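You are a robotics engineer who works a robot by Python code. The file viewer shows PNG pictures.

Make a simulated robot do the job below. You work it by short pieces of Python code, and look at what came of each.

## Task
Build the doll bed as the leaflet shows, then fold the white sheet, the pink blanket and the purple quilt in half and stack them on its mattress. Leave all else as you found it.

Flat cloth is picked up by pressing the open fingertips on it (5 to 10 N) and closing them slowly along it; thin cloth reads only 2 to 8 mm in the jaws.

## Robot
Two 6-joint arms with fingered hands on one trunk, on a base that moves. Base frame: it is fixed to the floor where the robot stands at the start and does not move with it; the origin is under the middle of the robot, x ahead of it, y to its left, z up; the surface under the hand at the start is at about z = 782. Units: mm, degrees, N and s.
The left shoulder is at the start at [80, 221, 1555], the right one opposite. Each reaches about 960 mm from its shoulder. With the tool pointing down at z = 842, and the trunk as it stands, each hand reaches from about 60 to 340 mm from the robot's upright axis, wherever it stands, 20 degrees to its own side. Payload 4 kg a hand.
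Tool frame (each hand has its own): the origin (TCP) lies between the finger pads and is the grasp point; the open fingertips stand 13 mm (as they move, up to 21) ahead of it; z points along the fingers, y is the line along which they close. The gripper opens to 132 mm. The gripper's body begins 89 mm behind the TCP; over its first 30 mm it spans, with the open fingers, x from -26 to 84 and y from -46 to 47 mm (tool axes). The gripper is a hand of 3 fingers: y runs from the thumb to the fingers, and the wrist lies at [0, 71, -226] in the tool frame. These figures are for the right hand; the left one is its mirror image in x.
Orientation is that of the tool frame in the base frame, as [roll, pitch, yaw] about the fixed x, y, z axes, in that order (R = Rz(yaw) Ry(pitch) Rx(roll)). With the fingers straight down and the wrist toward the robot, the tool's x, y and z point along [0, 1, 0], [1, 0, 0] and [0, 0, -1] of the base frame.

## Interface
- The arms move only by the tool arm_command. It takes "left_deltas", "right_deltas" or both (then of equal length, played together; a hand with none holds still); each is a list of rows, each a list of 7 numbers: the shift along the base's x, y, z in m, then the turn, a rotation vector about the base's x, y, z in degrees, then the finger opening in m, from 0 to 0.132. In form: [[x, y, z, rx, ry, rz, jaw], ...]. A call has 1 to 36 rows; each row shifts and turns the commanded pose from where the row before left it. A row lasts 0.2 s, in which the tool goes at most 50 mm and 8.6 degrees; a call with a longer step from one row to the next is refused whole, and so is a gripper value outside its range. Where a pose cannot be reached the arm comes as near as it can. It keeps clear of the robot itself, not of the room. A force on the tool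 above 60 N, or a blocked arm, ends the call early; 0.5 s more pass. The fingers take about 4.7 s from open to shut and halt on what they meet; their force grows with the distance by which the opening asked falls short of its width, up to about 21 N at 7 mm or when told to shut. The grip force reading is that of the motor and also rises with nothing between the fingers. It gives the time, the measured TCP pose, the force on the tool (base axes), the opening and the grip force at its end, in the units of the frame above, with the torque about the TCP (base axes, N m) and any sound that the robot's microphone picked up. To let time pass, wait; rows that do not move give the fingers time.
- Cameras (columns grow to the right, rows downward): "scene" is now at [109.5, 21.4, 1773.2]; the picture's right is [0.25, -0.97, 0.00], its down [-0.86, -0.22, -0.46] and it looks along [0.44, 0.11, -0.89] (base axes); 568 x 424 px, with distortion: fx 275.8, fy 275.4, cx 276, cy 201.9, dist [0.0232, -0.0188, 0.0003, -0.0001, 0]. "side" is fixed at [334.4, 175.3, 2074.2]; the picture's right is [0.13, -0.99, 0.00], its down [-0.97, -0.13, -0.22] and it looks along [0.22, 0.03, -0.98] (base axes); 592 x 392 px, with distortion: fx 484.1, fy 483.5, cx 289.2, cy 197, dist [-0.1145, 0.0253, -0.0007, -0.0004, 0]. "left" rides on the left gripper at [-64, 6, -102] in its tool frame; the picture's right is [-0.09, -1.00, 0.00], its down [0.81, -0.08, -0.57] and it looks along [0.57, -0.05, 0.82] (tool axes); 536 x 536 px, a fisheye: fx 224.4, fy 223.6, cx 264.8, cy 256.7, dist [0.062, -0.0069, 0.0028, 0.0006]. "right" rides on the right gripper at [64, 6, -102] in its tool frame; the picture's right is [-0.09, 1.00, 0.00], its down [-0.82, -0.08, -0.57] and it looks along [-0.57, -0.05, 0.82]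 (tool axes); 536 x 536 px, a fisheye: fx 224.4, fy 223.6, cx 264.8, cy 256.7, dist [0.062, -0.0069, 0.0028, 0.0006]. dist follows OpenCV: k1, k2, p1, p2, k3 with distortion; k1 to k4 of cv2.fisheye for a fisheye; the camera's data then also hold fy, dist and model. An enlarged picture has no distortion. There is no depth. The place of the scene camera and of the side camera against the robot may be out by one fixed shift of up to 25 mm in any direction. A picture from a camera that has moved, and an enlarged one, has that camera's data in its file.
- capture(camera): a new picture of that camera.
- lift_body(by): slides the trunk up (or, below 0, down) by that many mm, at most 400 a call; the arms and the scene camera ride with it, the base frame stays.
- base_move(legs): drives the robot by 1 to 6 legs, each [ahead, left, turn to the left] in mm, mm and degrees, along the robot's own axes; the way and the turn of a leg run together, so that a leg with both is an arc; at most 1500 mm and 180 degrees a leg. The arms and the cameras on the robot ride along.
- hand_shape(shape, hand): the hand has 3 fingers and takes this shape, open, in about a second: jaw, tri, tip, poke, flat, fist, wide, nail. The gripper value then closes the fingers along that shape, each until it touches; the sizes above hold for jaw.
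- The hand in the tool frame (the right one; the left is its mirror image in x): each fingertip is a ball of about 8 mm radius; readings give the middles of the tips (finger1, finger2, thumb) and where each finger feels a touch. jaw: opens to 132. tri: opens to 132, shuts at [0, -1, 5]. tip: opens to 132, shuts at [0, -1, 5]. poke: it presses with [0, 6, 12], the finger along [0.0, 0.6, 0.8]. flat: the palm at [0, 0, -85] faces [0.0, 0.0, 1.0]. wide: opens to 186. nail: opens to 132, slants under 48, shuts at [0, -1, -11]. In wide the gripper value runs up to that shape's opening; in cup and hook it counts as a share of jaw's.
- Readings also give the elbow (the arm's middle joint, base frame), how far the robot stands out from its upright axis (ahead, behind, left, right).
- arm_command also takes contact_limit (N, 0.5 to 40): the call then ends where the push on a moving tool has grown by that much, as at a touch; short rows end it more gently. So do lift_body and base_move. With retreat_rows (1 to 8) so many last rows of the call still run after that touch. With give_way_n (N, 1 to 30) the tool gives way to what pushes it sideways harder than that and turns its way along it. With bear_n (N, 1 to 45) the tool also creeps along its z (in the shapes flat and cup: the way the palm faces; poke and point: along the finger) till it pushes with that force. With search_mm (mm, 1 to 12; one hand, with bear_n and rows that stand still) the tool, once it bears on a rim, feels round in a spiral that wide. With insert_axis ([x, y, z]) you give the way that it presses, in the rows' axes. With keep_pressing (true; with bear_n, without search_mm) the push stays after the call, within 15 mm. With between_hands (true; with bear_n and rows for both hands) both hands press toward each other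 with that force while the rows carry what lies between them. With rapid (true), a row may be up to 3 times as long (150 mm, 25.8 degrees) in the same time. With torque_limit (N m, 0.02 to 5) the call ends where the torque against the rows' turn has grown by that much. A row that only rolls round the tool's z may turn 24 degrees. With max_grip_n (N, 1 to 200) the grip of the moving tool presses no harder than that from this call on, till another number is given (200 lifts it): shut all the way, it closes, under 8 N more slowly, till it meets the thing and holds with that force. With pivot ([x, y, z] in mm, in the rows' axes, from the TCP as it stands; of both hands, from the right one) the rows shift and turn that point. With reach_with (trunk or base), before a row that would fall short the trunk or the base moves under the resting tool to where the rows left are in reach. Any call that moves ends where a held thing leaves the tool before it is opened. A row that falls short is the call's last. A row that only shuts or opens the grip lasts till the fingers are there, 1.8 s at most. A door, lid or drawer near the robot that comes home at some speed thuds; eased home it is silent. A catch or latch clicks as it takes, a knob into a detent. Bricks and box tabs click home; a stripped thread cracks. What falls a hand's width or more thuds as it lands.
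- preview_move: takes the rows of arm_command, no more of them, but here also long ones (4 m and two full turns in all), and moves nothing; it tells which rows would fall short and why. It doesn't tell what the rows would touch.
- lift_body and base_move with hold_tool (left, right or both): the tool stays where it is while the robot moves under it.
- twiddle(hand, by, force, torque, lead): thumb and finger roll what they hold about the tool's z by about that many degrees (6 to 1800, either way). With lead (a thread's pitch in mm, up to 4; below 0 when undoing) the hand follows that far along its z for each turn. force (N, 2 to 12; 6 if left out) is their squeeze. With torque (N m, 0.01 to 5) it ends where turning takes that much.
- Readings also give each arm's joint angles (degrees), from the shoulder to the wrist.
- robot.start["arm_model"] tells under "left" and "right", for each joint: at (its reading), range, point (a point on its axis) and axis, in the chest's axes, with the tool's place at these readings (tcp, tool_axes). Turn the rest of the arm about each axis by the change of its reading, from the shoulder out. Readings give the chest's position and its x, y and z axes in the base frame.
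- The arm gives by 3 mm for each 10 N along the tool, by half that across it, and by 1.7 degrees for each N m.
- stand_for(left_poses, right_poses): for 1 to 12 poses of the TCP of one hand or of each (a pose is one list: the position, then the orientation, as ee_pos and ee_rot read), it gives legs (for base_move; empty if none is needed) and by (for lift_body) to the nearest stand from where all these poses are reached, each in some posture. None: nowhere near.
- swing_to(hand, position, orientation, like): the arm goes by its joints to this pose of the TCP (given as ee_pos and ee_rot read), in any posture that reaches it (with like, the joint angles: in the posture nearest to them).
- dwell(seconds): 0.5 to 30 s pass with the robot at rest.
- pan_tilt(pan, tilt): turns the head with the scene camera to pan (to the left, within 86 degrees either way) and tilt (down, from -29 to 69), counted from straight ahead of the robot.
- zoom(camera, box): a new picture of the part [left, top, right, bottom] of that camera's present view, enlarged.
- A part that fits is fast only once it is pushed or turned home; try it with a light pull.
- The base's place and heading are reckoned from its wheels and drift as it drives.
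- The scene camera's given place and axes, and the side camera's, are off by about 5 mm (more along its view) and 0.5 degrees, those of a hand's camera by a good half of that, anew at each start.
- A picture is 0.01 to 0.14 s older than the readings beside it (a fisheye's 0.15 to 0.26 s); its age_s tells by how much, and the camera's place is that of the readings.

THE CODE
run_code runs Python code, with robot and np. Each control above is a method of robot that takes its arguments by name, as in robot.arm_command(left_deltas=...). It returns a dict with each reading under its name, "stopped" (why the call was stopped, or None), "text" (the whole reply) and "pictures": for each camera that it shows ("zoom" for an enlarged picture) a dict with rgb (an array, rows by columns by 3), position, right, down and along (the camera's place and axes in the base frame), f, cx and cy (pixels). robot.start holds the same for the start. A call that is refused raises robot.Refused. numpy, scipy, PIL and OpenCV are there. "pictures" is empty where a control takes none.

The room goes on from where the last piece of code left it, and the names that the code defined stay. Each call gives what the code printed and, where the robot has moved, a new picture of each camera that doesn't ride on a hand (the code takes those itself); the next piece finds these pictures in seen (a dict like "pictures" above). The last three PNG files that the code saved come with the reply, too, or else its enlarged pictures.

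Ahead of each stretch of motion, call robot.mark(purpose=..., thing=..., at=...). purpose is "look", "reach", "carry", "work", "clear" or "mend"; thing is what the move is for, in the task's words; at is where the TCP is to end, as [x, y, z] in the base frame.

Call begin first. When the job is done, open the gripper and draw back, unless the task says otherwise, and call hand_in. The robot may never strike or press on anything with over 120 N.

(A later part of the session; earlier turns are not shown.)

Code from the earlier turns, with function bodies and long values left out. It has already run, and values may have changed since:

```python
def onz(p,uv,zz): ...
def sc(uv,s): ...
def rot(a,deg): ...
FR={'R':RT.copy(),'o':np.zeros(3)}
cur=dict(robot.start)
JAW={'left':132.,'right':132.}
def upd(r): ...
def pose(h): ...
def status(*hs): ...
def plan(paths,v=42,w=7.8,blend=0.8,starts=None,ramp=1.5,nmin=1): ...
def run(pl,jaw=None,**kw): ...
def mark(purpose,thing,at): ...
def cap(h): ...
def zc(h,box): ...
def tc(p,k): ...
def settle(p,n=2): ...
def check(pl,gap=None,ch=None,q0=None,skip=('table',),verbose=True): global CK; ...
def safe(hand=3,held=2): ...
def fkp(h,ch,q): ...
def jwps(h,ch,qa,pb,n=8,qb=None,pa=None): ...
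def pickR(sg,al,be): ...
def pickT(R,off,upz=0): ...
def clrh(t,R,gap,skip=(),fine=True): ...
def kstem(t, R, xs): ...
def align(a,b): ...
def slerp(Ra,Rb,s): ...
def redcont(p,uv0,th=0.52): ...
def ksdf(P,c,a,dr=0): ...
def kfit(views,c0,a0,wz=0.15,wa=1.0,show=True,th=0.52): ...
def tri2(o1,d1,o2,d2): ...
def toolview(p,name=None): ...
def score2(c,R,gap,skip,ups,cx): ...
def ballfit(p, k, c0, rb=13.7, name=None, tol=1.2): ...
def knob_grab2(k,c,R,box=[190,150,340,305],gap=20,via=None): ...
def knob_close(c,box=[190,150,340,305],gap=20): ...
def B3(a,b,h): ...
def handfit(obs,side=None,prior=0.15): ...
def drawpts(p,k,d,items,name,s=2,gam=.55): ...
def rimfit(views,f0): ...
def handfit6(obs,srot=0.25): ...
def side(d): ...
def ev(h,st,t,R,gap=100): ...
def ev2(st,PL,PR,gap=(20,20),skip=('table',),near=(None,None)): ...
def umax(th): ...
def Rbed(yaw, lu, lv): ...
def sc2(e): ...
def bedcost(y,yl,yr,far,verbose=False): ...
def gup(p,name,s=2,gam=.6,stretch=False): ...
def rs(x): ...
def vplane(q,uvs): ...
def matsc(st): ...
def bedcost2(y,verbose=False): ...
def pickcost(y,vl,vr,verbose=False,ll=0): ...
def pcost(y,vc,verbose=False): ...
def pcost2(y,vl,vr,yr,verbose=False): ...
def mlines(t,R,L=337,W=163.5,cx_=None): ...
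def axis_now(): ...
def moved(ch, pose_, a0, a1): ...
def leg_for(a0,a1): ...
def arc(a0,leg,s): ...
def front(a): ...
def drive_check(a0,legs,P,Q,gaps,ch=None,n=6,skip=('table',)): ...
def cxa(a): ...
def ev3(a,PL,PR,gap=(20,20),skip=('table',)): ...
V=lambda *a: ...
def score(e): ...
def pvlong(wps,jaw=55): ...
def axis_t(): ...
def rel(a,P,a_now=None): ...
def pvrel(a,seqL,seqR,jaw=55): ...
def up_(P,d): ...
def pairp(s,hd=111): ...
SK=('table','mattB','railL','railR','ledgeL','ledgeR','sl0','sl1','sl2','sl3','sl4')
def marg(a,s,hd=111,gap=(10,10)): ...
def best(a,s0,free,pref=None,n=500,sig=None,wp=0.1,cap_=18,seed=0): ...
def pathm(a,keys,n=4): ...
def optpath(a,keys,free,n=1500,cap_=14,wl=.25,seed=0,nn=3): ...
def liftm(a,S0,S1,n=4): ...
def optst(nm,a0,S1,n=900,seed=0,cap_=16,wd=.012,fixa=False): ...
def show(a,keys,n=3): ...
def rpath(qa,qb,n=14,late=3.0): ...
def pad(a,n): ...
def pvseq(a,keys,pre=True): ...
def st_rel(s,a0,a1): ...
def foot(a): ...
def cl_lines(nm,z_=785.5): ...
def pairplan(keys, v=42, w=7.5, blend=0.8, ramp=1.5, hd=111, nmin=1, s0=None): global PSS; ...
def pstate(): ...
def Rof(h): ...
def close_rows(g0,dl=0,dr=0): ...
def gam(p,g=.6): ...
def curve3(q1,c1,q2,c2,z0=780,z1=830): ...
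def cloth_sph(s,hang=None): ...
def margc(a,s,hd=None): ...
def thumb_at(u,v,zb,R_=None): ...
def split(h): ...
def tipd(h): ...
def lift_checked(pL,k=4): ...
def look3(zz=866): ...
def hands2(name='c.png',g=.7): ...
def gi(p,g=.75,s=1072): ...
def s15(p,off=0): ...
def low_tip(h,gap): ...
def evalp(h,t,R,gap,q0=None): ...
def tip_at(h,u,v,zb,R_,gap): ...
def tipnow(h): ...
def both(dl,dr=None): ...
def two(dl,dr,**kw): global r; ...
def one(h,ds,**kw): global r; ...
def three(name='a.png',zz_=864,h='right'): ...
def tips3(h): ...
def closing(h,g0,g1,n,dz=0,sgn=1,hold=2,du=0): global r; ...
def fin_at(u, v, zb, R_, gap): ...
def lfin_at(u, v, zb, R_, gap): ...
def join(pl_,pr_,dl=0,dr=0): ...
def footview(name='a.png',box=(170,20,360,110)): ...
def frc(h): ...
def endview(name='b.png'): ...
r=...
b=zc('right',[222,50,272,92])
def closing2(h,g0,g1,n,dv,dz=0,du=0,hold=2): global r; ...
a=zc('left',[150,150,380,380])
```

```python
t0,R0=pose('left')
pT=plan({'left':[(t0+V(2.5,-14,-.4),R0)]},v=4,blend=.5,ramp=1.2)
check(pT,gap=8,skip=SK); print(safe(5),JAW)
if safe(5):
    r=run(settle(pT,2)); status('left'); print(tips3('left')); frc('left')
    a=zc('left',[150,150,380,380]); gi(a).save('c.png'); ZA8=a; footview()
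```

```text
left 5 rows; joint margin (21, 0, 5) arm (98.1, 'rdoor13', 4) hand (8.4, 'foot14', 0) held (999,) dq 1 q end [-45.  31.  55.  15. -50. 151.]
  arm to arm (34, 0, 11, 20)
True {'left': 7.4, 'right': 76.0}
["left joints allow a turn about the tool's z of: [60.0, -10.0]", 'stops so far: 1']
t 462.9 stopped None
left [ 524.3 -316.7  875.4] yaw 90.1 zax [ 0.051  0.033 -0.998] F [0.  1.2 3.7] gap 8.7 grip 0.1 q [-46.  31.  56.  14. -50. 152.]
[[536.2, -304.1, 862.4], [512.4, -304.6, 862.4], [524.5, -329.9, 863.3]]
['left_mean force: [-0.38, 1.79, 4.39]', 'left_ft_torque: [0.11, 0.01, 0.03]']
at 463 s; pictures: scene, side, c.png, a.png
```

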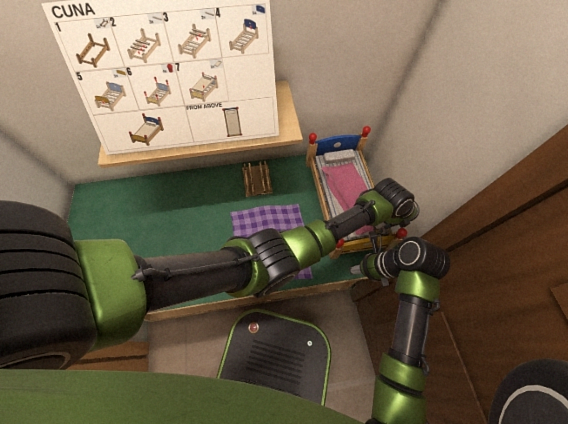

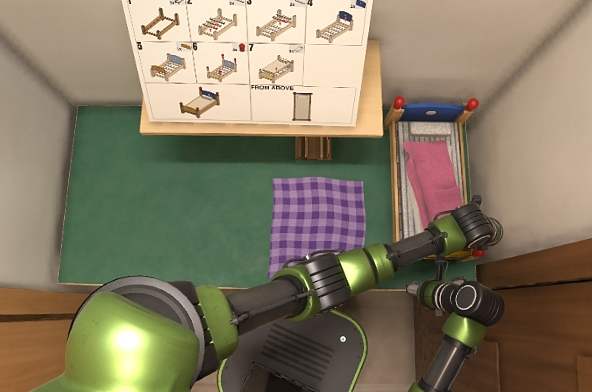

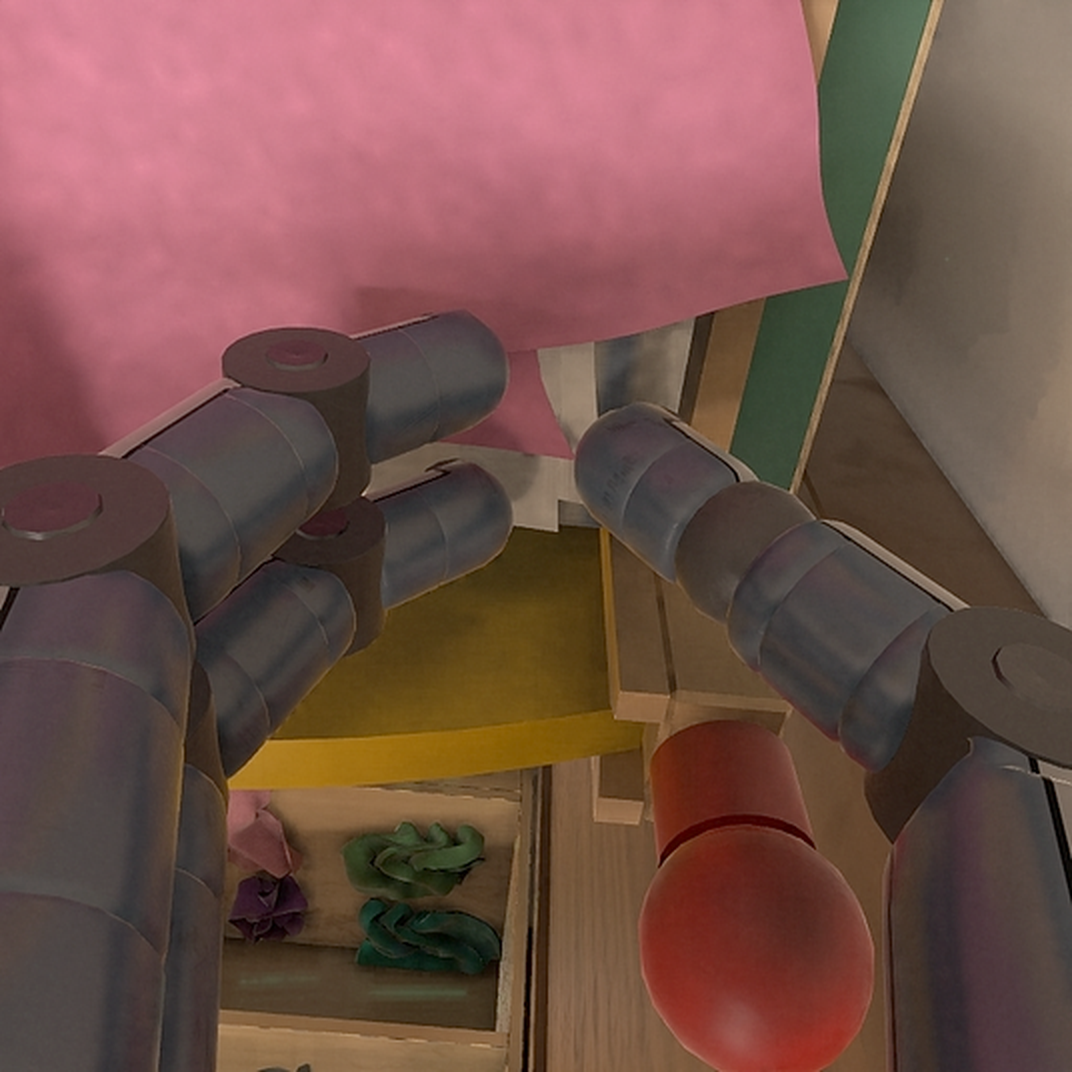

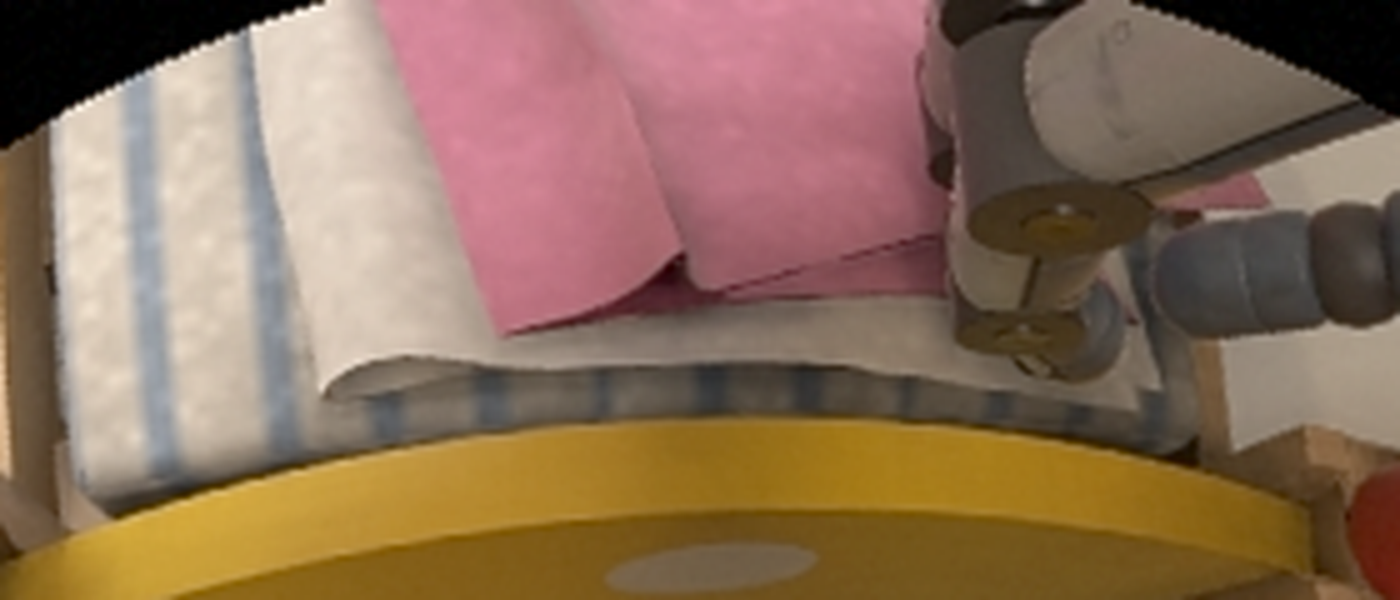

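```python
t0,R0=pose('left'); RL2=rot([0,0,1],1)@Rbed(90,-5,0); G_=33
def lth_at(u,v,zb,R_,gap): return (V(u,v,zb+8)-R_@V(0,-(gap/2+8),4.5),R_)
hv=lth_at(525,-311,886,RL2,G_)
pT=plan({'left':[(t0+V(.5,0,12),R0),hv]},v=8,w=4,blend=.6,ramp=2)
check(pT,gap=G_,skip=SK); print(safe(5),len(pT['left']))
print(evalp('left',*lth_at(524,-311,861,RL2,33),33),evalp('left',*lth_at(524,-311,861,RL2,80),80))
if safe(5):
    mark('mend','pink blanket: its foot corners',hv[0])
    n=len(pT['left']); r=run(settle(pT,2),jaw={'left':[8,8]+[G_]*n}); status('left'); print(tips3('left'))
    a=zc('left',[110,110,400,400]); gi(a).save('c.png'); ZA8=a; PF=footview(); T4=three('b.png')
```

```text
left 8 rows; joint margin (20, 1, 5) arm (98.2, 'rdoor13', 0) hand (12.9, 'foot14', 0) held (999,) dq 2 q end [-41.  26.  66.  23. -59. 150.]
  arm to arm (37, 0, 11, 20)
True 8
(24, 5, (122.8, 'kNL11'), (14.8, 'foot14'), (18.2, 'kNR26'), array([-41.,  27.,  61.,  24., -55., 148.])) (24, 5, (120.6, 'kNL11'), (14.8, 'foot13'), (20.4, 'kNR26'), array([-40.,  23.,  68.,  25., -57., 148.]))
["left joints allow a turn about the tool's z of: [80.0, -10.0]", 'stops so far: 1']
t 465.1 stopped None
left [ 524.8 -287.3  897.5] yaw 90.9 zax [-0.091 -0.007 -0.996] F [-0.1 -0.1 -0.7] gap 33.5 grip 0.0 q [-41.  26.  67.  24. -59. 150.]
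[[536.1, -262.3, 883.3], [511.9, -263.9, 885.3], [524.7, -311.9, 885.9]]
at 465 s; pictures: scene, side, c.png, a.png, b.png
```

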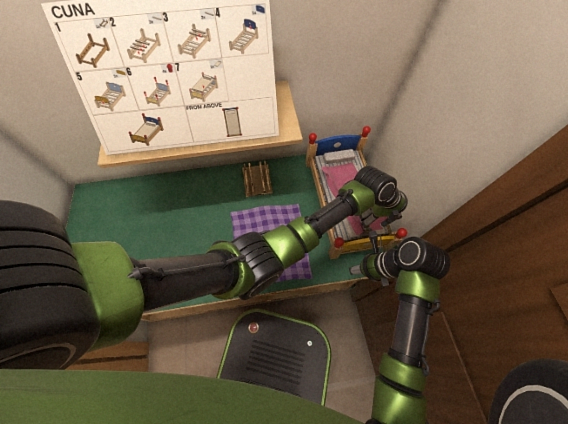

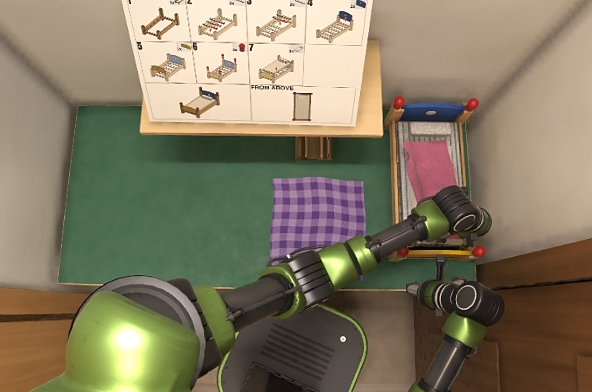

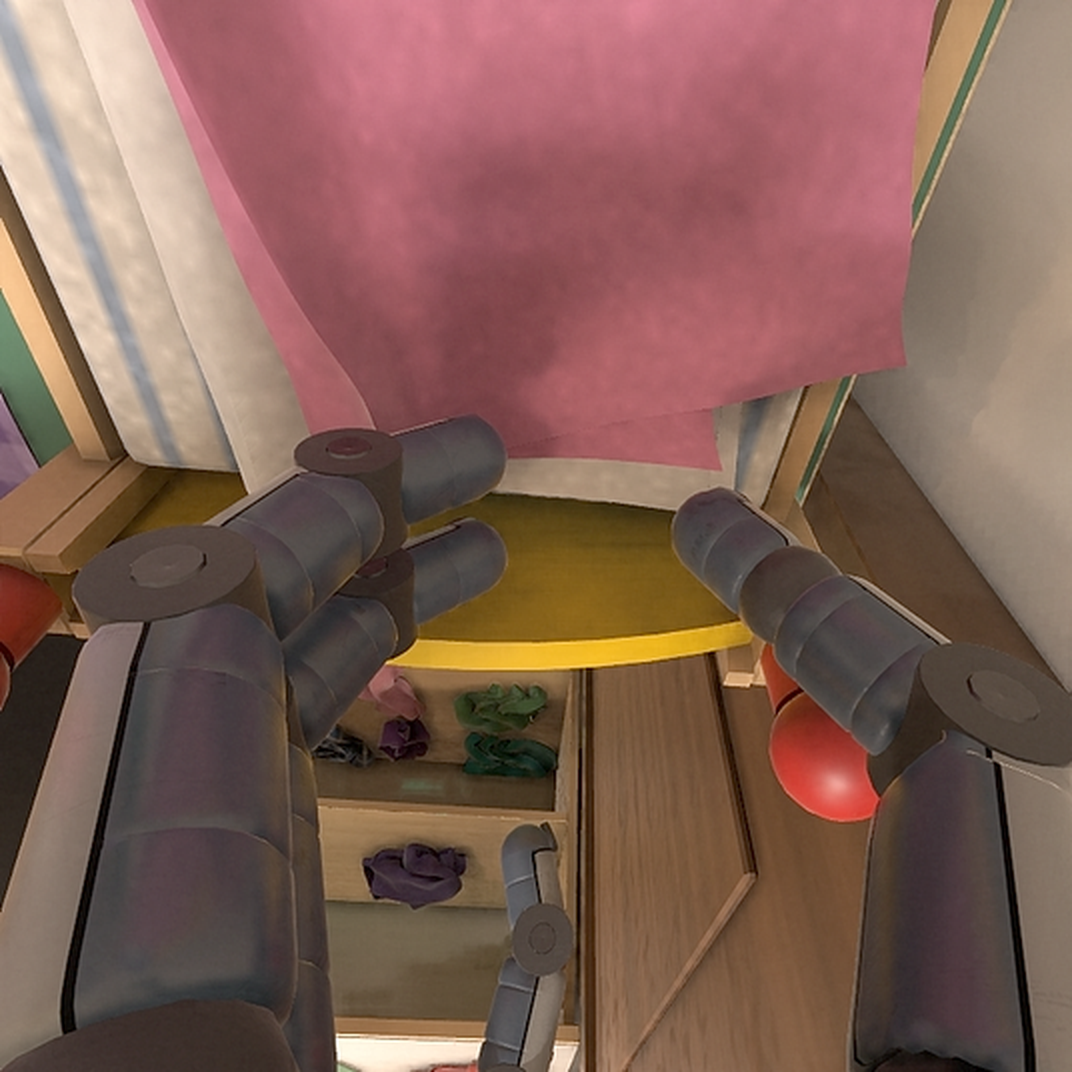

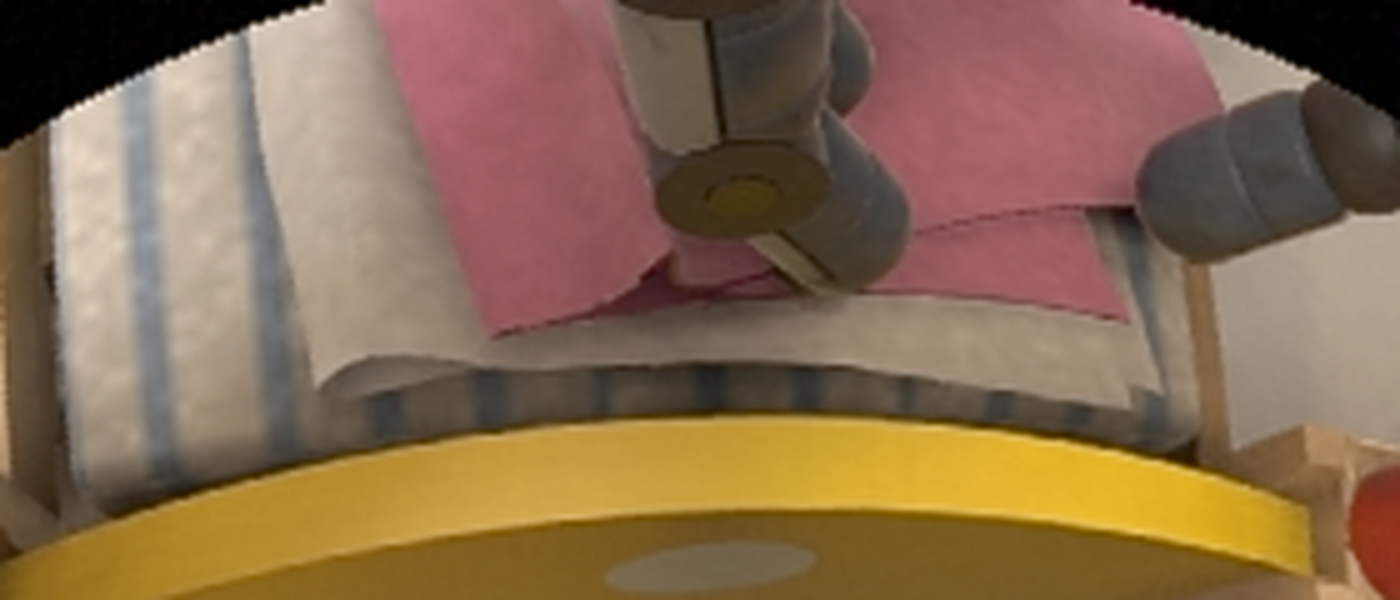

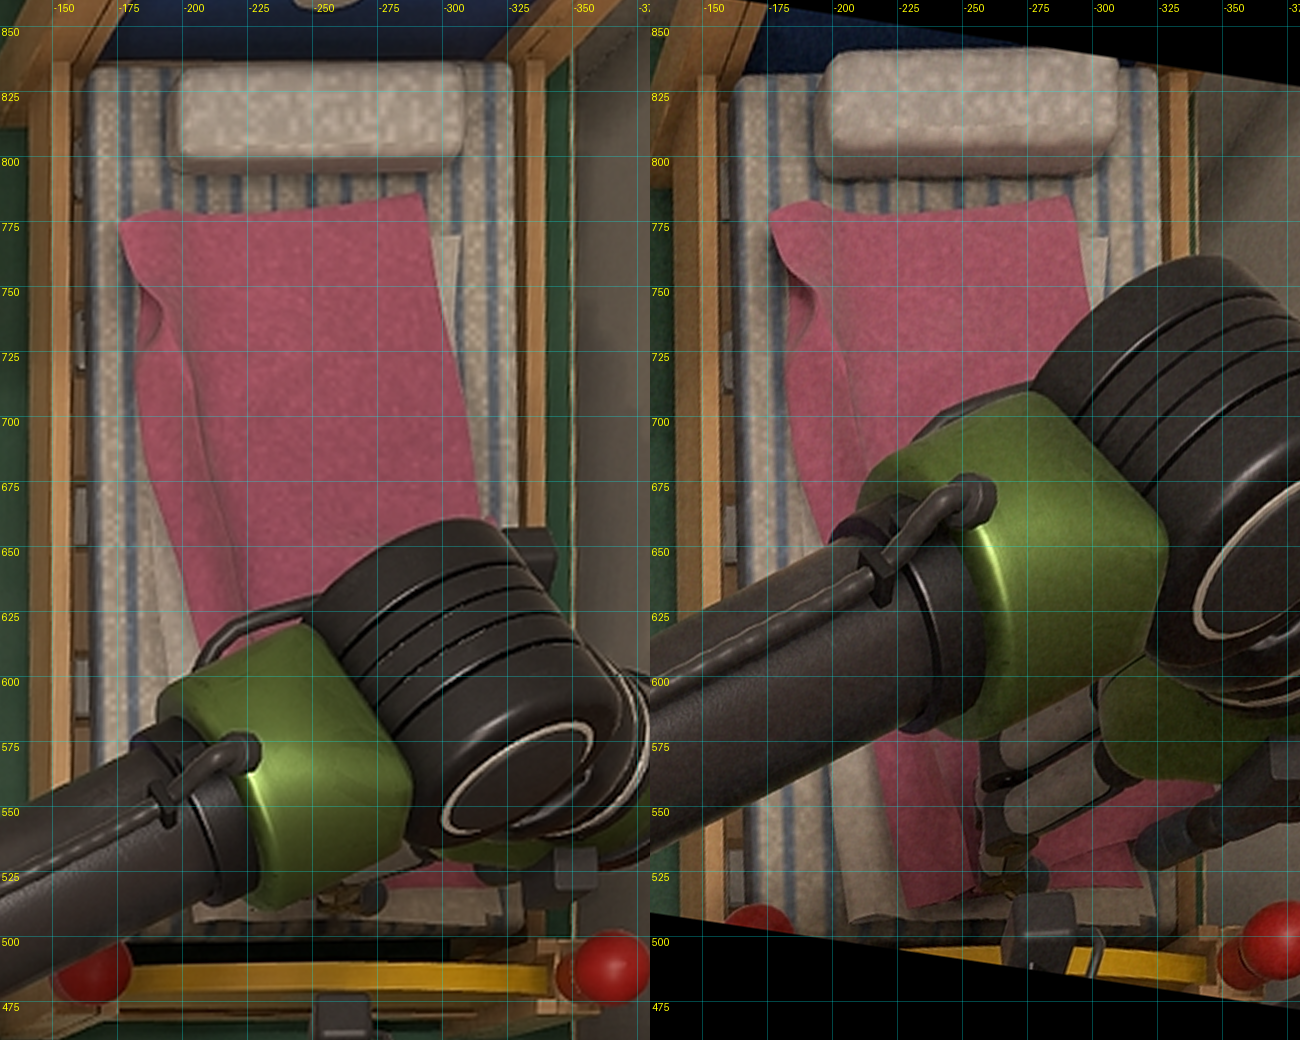

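```python
q=tc(ZA8,'L')
for nm,p,z_ in [('pink bot corner',(720,470),862),('pink bot edge',(560,458),862),('top edge',(510,447),864),('top edge',(715,408),864),('top corner',(906,366),858),('crest',(372,425),874),('crest',(290,300),875),('fold',(305,425),864)]:
    print(nm,onz(q,sc(p,2),z_).round(1))
def pinpose(u,v,zb,gap,dzf,lu=-9,phi=-1):
    # thumb at (u,v,zb); the far finger dzf above the thumb
    best=None
    for lv in np.arange(-12,6,.05):
        R_=rot([0,0,1],phi)@Rbed(90,lu,lv); t,_=lth_at(u,v,zb,R_,gap)
        F=[t+R_@V(x,gap/2+8,4.5)-V(0,0,8) for x in (12,-12)]; f=max(F,key=lambda p:p[0]); e=abs(f[2]-zb-dzf)
        if best is None or e<best[0]: best=(e,t,R_,lv,F)
    return best[1:]
for g in (31,73):
    t,R_,lv,F=pinpose(526,-311,860.8,g,1.8); print(g,round(lv,1),np.round(F,1).tolist(),evalp('left',t,R_,g))
```

```text
pink bot corner [ 520.3 -319.1  862. ]
pink bot edge [ 519.  -278.9  862. ]
top edge [ 521.9 -266.6  864. ]
top edge [ 537.9 -313.   864. ]
top corner [ 550.4 -355.4  858. ]
crest [ 530.1 -237.4  874. ]
crest [ 555.8 -225.1  875. ]
fold [ 522.2 -218.3  864. ]
31 -4.5 [[515.0, -264.1, 866.4], [538.7, -264.2, 862.6]] (26, 5, (132.1, 'rdoor13'), (19.5, 'foot11'), (22.1, 'kNR26'), array([-40.,  32.,  53.,  27., -59., 146.]))
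73 -2.3 [[515.7, -222.0, 866.3], [539.4, -222.2, 862.6]] (26, 5, (128.6, 'kNL11'), (20.2, 'foot11'), (23.7, 'kNR26'), array([-39.,  27.,  61.,  28., -60., 146.]))
at 465 s; pictures: none, as the robot has not moved
```

```python
G_=33
t,R_,lv,F=pinpose(524,-311,860.6,G_,1.6)
pT=plan({'left':[(t+V(0,0,9),R_),(t,R_)]},v=6,w=3,blend=.5,ramp=2)
check(pT,gap=G_,skip=SK); print(safe(5))
if safe(5):
    r=run(settle(pT,3)); print(tips3('left')); frc('left')
```

```text
left 6 rows; joint margin (23, 0, 5) arm (133.1, 'kNL11', 5) hand (16.7, 'foot11', 0) held (999,) dq 4 q end [-40.  31.  54.  27. -59. 146.]
  arm to arm (58, 0, 43, 20)
True
["left joints allow a turn about the tool's z of: [50.0, -10.0]", 'stops so far: 1']
[[536.7, -262.3, 863.6], [512.6, -263.3, 867.1], [524.1, -310.6, 863.1]]
['left_mean force: [0.54, 0.79, 3.64]', 'left_ft_torque: [-0.1, 0.04, -0.01]']
at 467 s; pictures: scene, side
```

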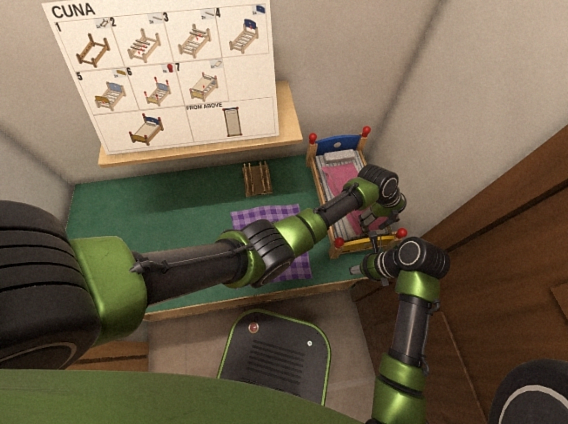

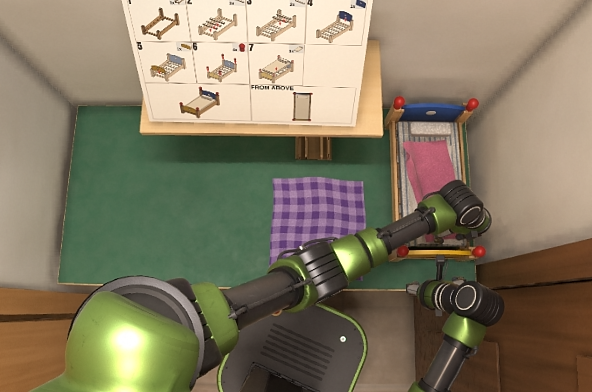

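```python
def openpin(g0,g1,n,dzf,u=524,v=-311,zb=860.6,hold=2):
    global r
    gs=np.linspace(g0,g1,n+1); seq=[pinpose(u,v,zb,g,dzf)[:2] for g in gs]
    # first row: settle at the start pose, with the opening as it is
    p={'left':seq+[seq[-1]]*hold}; r=run(p,jaw={'left':list(gs)+[g1]*hold}); print(r['stopped'],tips3('left')); frc('left')
mark('mend','pink blanket: draw its top layer even',V(525,-276,873))
openpin(33,55,5,0.4)
a=zc('left',[110,110,400,400]); gi(a).save('c.png'); ZA8=a; PF=footview(); T4=three('b.png')
```

```text
["left joints allow a turn about the tool's z of: [60.0, -20.0]", 'stops so far: 1']
None [[537.1, -245.3, 862.2], [513.9, -252.9, 865.3], [525.0, -297.7, 864.1]]
['left_mean force: [0.34, 1.3, 7.14]', 'left_ft_torque: [0.34, -0.04, 0.02]']
at 470 s; pictures: scene, side, c.png, a.png, b.png
```

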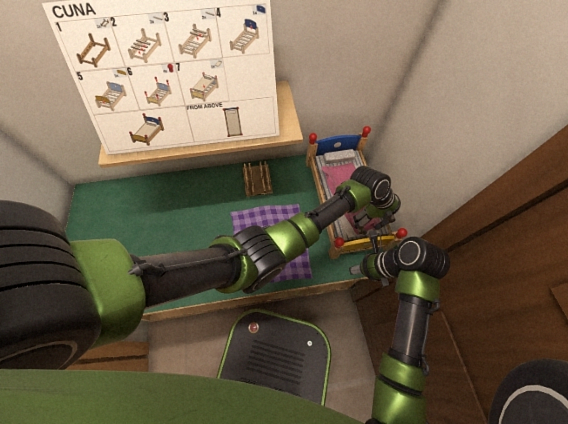

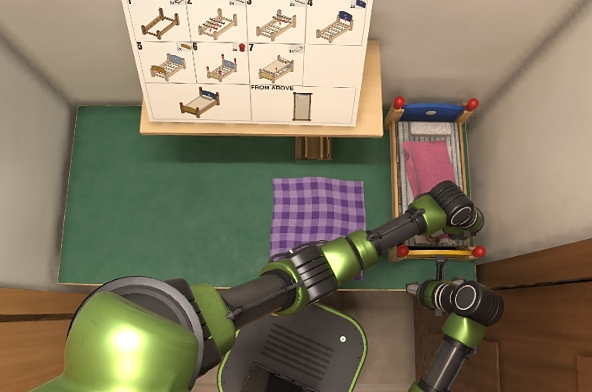

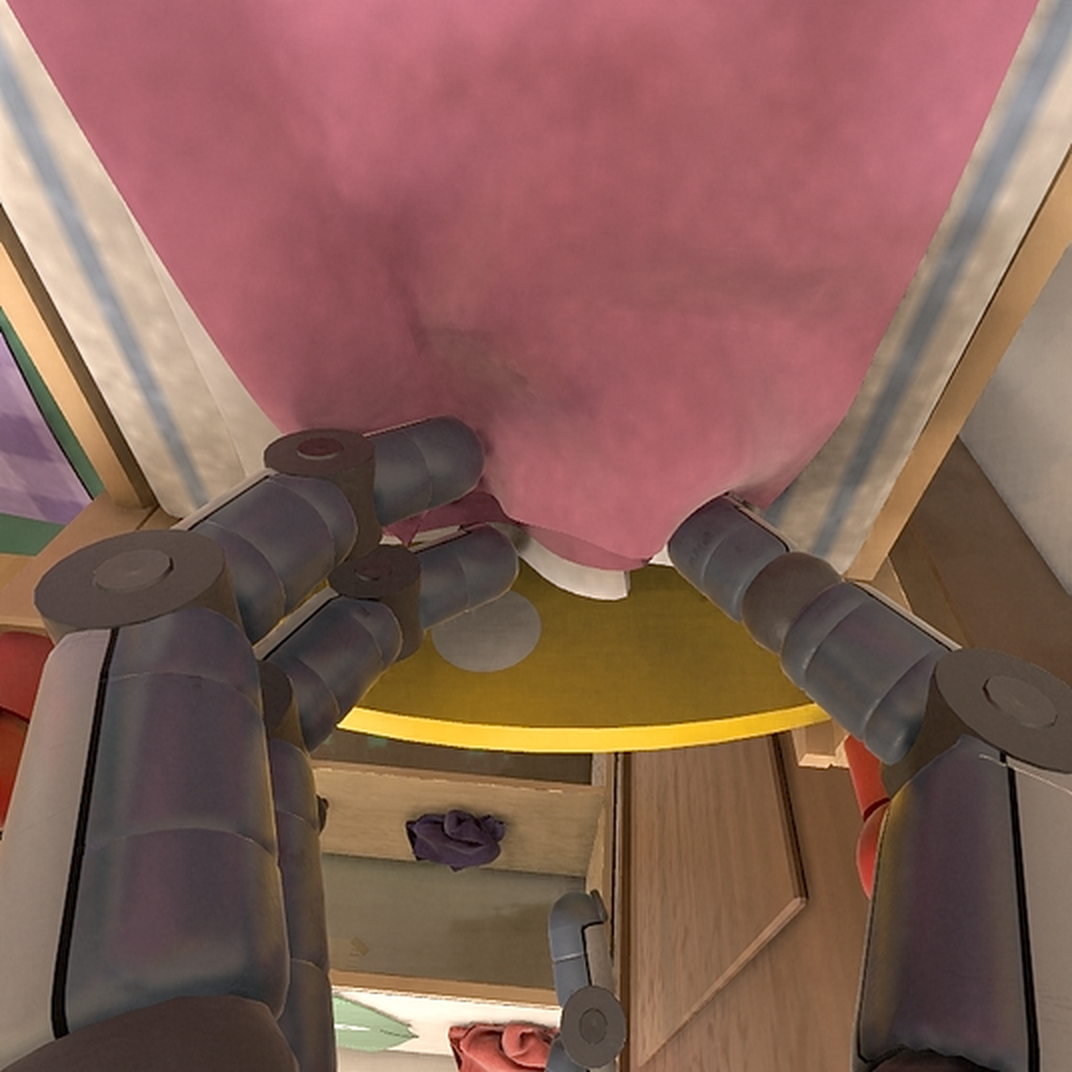

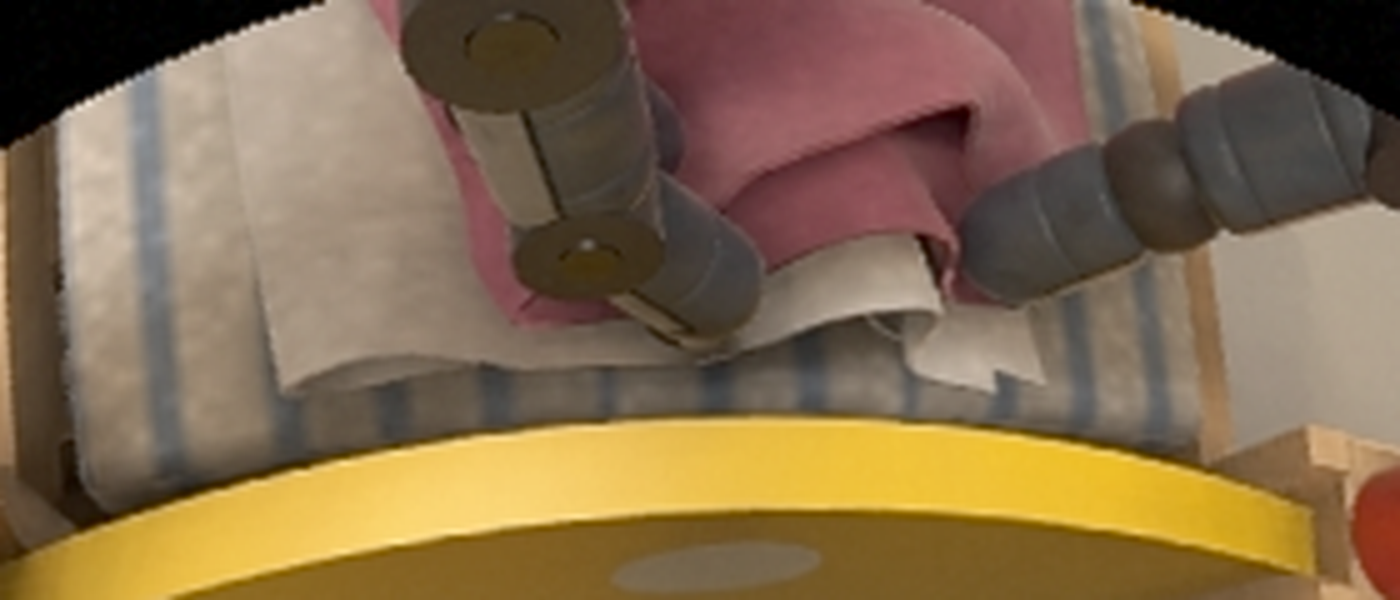

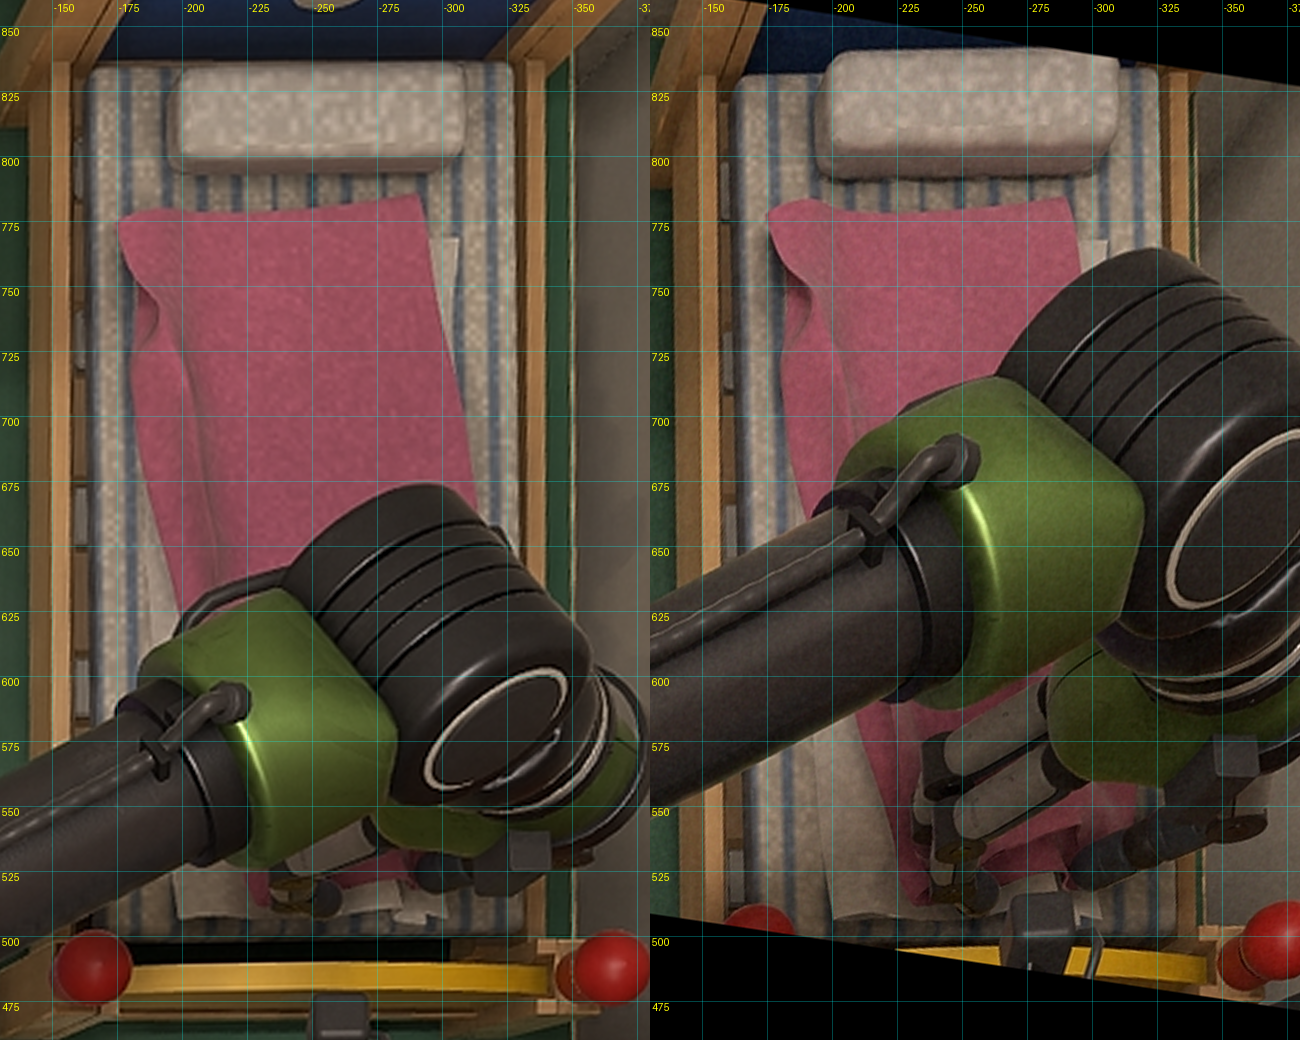

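```python
print('\n'.join(l for l in r['text'].split('\n') if not l.startswith('right')))
print(JAW)
```

```text
t: 469.5
left_ee_pos: [560.2, -207.4, 874.7]
left_ee_rot: [177.3, -8.6, -173.5]
left_force: [-0.2, 3.4, 7.9]
left_mean force: [0.34, 1.3, 7.14]
left_ft_torque: [0.34, -0.04, 0.02]
left_finger_gap: 37.8
left_grasp_force: 3.2
left_shape: jaw
left_fingertips: [[-11.6, 28.5, 4.1], [11.7, 20.8, 4.2], [0.3, -23.9, 1.6]]
left_joint angles: [-39.6, 27.7, 0.0, 60.1, 27.0, -59.4, 146.6]
left_elbow: [392.0, 136.0, 1152.0]
left joints allow a turn about the tool's z of: [60.0, -20.0]
trunk travel left (down, up): [-719.0, 121.0]
robot x, y, heading: [137.6, 114.5, -15.8]
stands out: [600.0, 290.0, 320.0, 300.0]
chest position: [138.6, 115.3, 1466.9]
chest axes: [[0.9627, -0.2706, -0.0009], [0.2706, 0.9627, 0.0002], [0.0008, -0.0005, 1.0]]
head pan, tilt: [14.2, 62.7]
stops so far: 1
{'left': 55.0, 'right': 76.0}
at 470 s; pictures: none, as the robot has not moved
```

```python
t,R_,lv,F=pinpose(525,-298.5,860.8,34,8); print(lv,np.round(F,1))
t2,R2,_,_=pinpose(524.5,-317,860.5,34,8)
print(evalp('left',t,R_,34),evalp('left',t2,R2,34))
pT=plan({'left':[(t,R_),(t2,R2)]},v=4,w=3,blend=.3,ramp=1.2)
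check(pT,gap=34,skip=SK); print(safe(5),len(pT['left']))
if safe(5):
    mark('mend','white sheet and pink blanket: pull the foot corners flat',t2)
    r=run(settle(pT,2),jaw={'left':34}); print(r['stopped'],tips3('left'),cur['left_finger_gap']); frc('left')
    a=zc('left',[110,110,400,400]); gi(a).save('c.png'); ZA8=a; PF=footview()
```

```text
-11.34999999999999 [[ 514.  -249.6  872.5]
 [ 537.7 -249.3  868.8]]
(22, 5, (118.4, 'rdoor13'), (18.5, 'foot11'), (21.9, 'kNR26'), array([-41.,  35.,  50.,  22., -63., 150.])) (22, 5, (102.2, 'rdoor13'), (18.0, 'foot11'), (20.5, 'kNR26'), array([-42.,  39.,  42.,  22., -60., 150.]))
left 9 rows; joint margin (22, 3, 5) arm (102.2, 'rdoor13', 8) hand (18.0, 'foot11', 7) held (999,) dq 3 q end [-42.  39.  42.  22. -60. 149.]
  arm to arm (59, 0, 43, 20)
True 9
["left joints allow a turn about the tool's z of: [30.0, -10.0]", 'stops so far: 1']
None [[536.1, -274.3, 864.3], [512.4, -277.1, 868.3], [523.9, -312.4, 861.1]] 23.2
['left_mean force: [0.56, 2.05, 3.1]', 'left_ft_torque: [-0.07, 0.07, 0.01]', 'left_touch: [-, -, [-5.3, -20.0, 13.4]]']
at 472 s; pictures: scene, side, c.png, a.png
```

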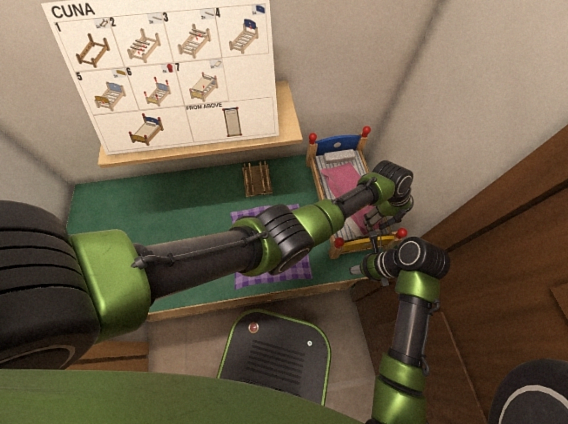

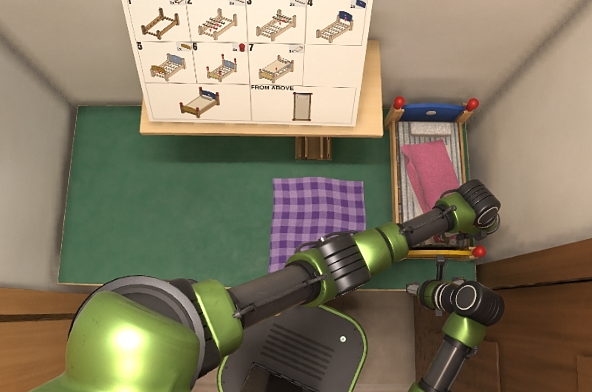

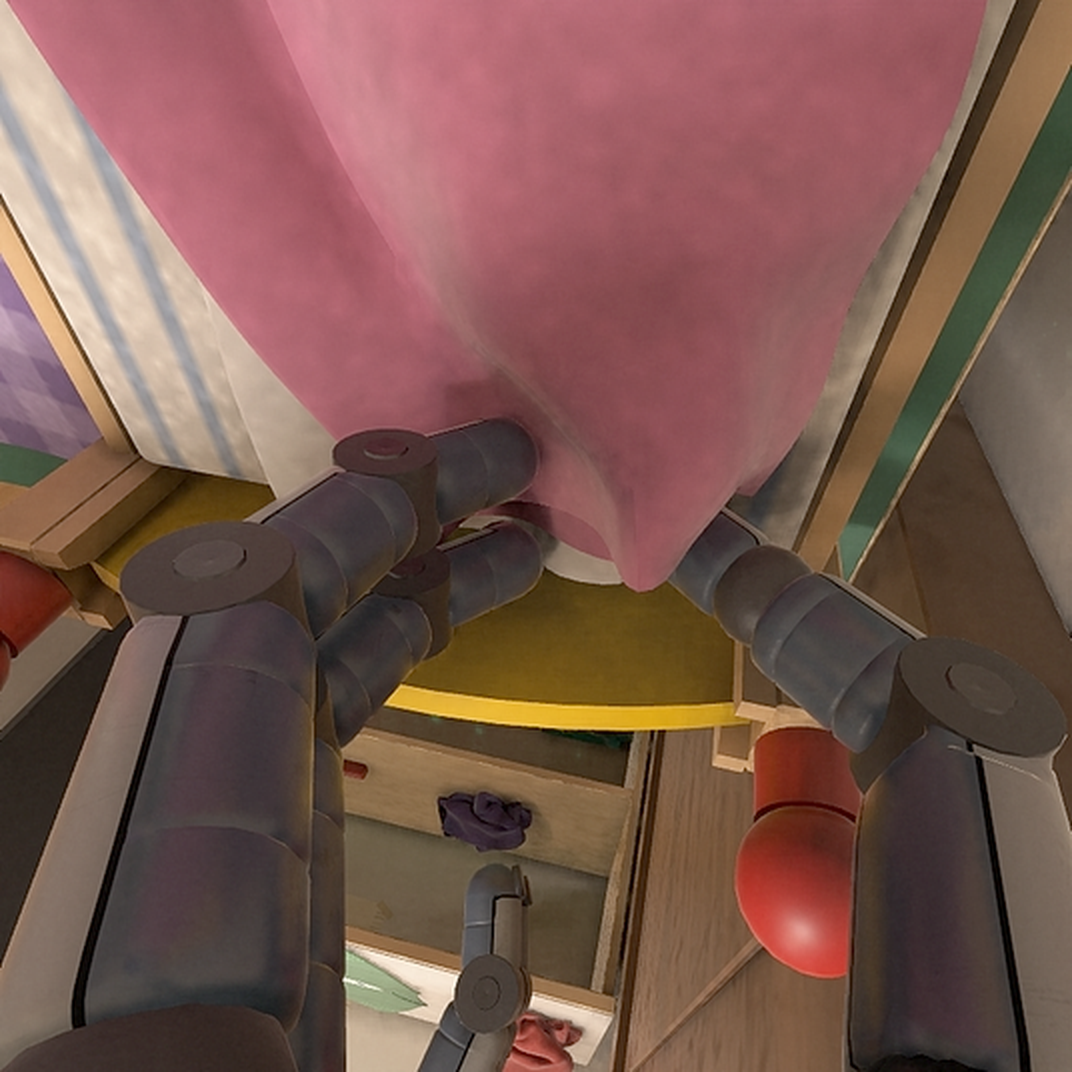

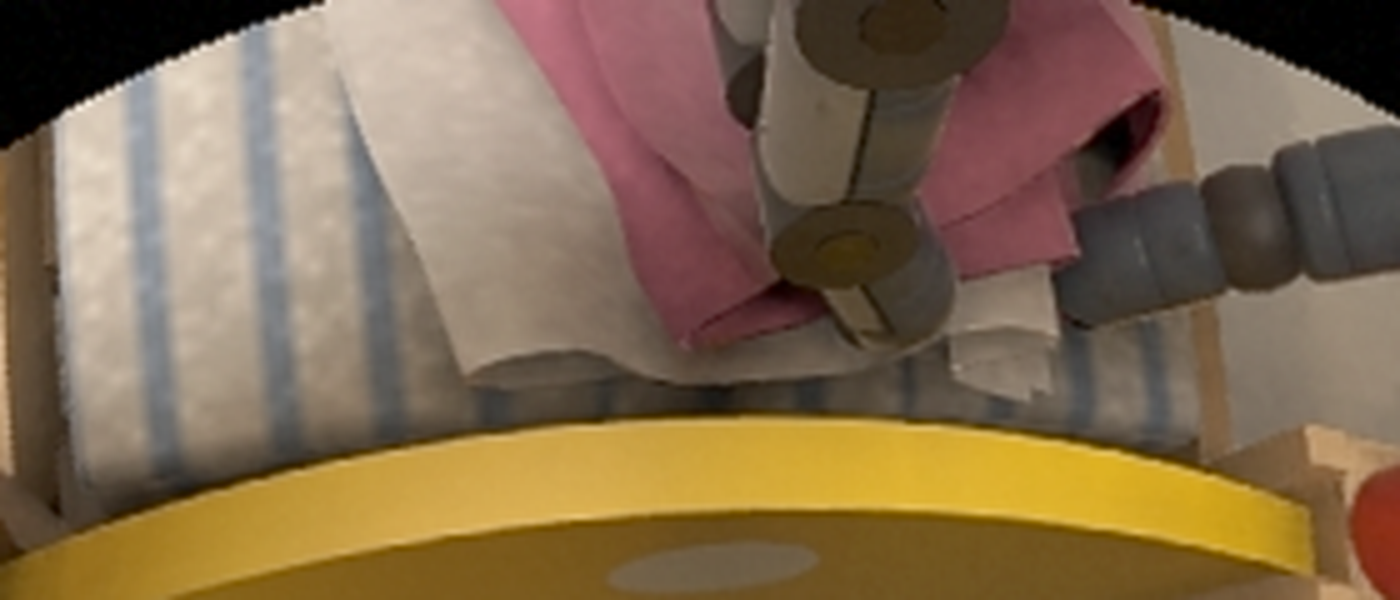

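```python
t0,R0=pose('left')
pT=plan({'left':[(t0+V(0,0,14),R0),(t0+V(6,6,45),Rbed(90,-2,-4)),(V(600,-225,960),Rbed(90,4,6))]},v=18,w=5,blend=.7,ramp=2)
check(pT,gap=45,skip=SK); print(safe(5),len(pT['left']))
if safe(5):
    mark('clear','pink blanket',V(600,-225,960))
    n=len(pT['left']); r=run(settle(pT,2),jaw={'left':[26,26,26]+[50]*(n-1)}); status('left'); print(tips3('left'))
    pl=cap('left'); gi(pl).save('c.png'); PF=footview(); T4=three('b.png')
```

```text
left 11 rows; joint margin (20, 2, 5) arm (72.3, 'shelf12', 10) hand (17.4, 'foot11', 0) held (999,) dq 10 q end [-32.  18.  88.  24. -66. 141.]
  arm to arm (57, 3, 30, 20)
True 11
["left joints allow a turn about the tool's z of: [90.0, -20.0]", 'stops so far: 1']
t 474.7 stopped None
left [ 600.1 -224.4  958.3] yaw 89.6 zax [ 0.069 -0.103 -0.992] F [ 0.2 -0.4 -0.5] gap 49.9 grip 0.1 q [-32.  18.  88.  24. -66. 142.]
[[612.0, -191.8, 943.0], [589.0, -191.6, 940.6], [599.7, -258.9, 949.9]]
at 475 s; pictures: scene, side, c.png, a.png, b.png
```

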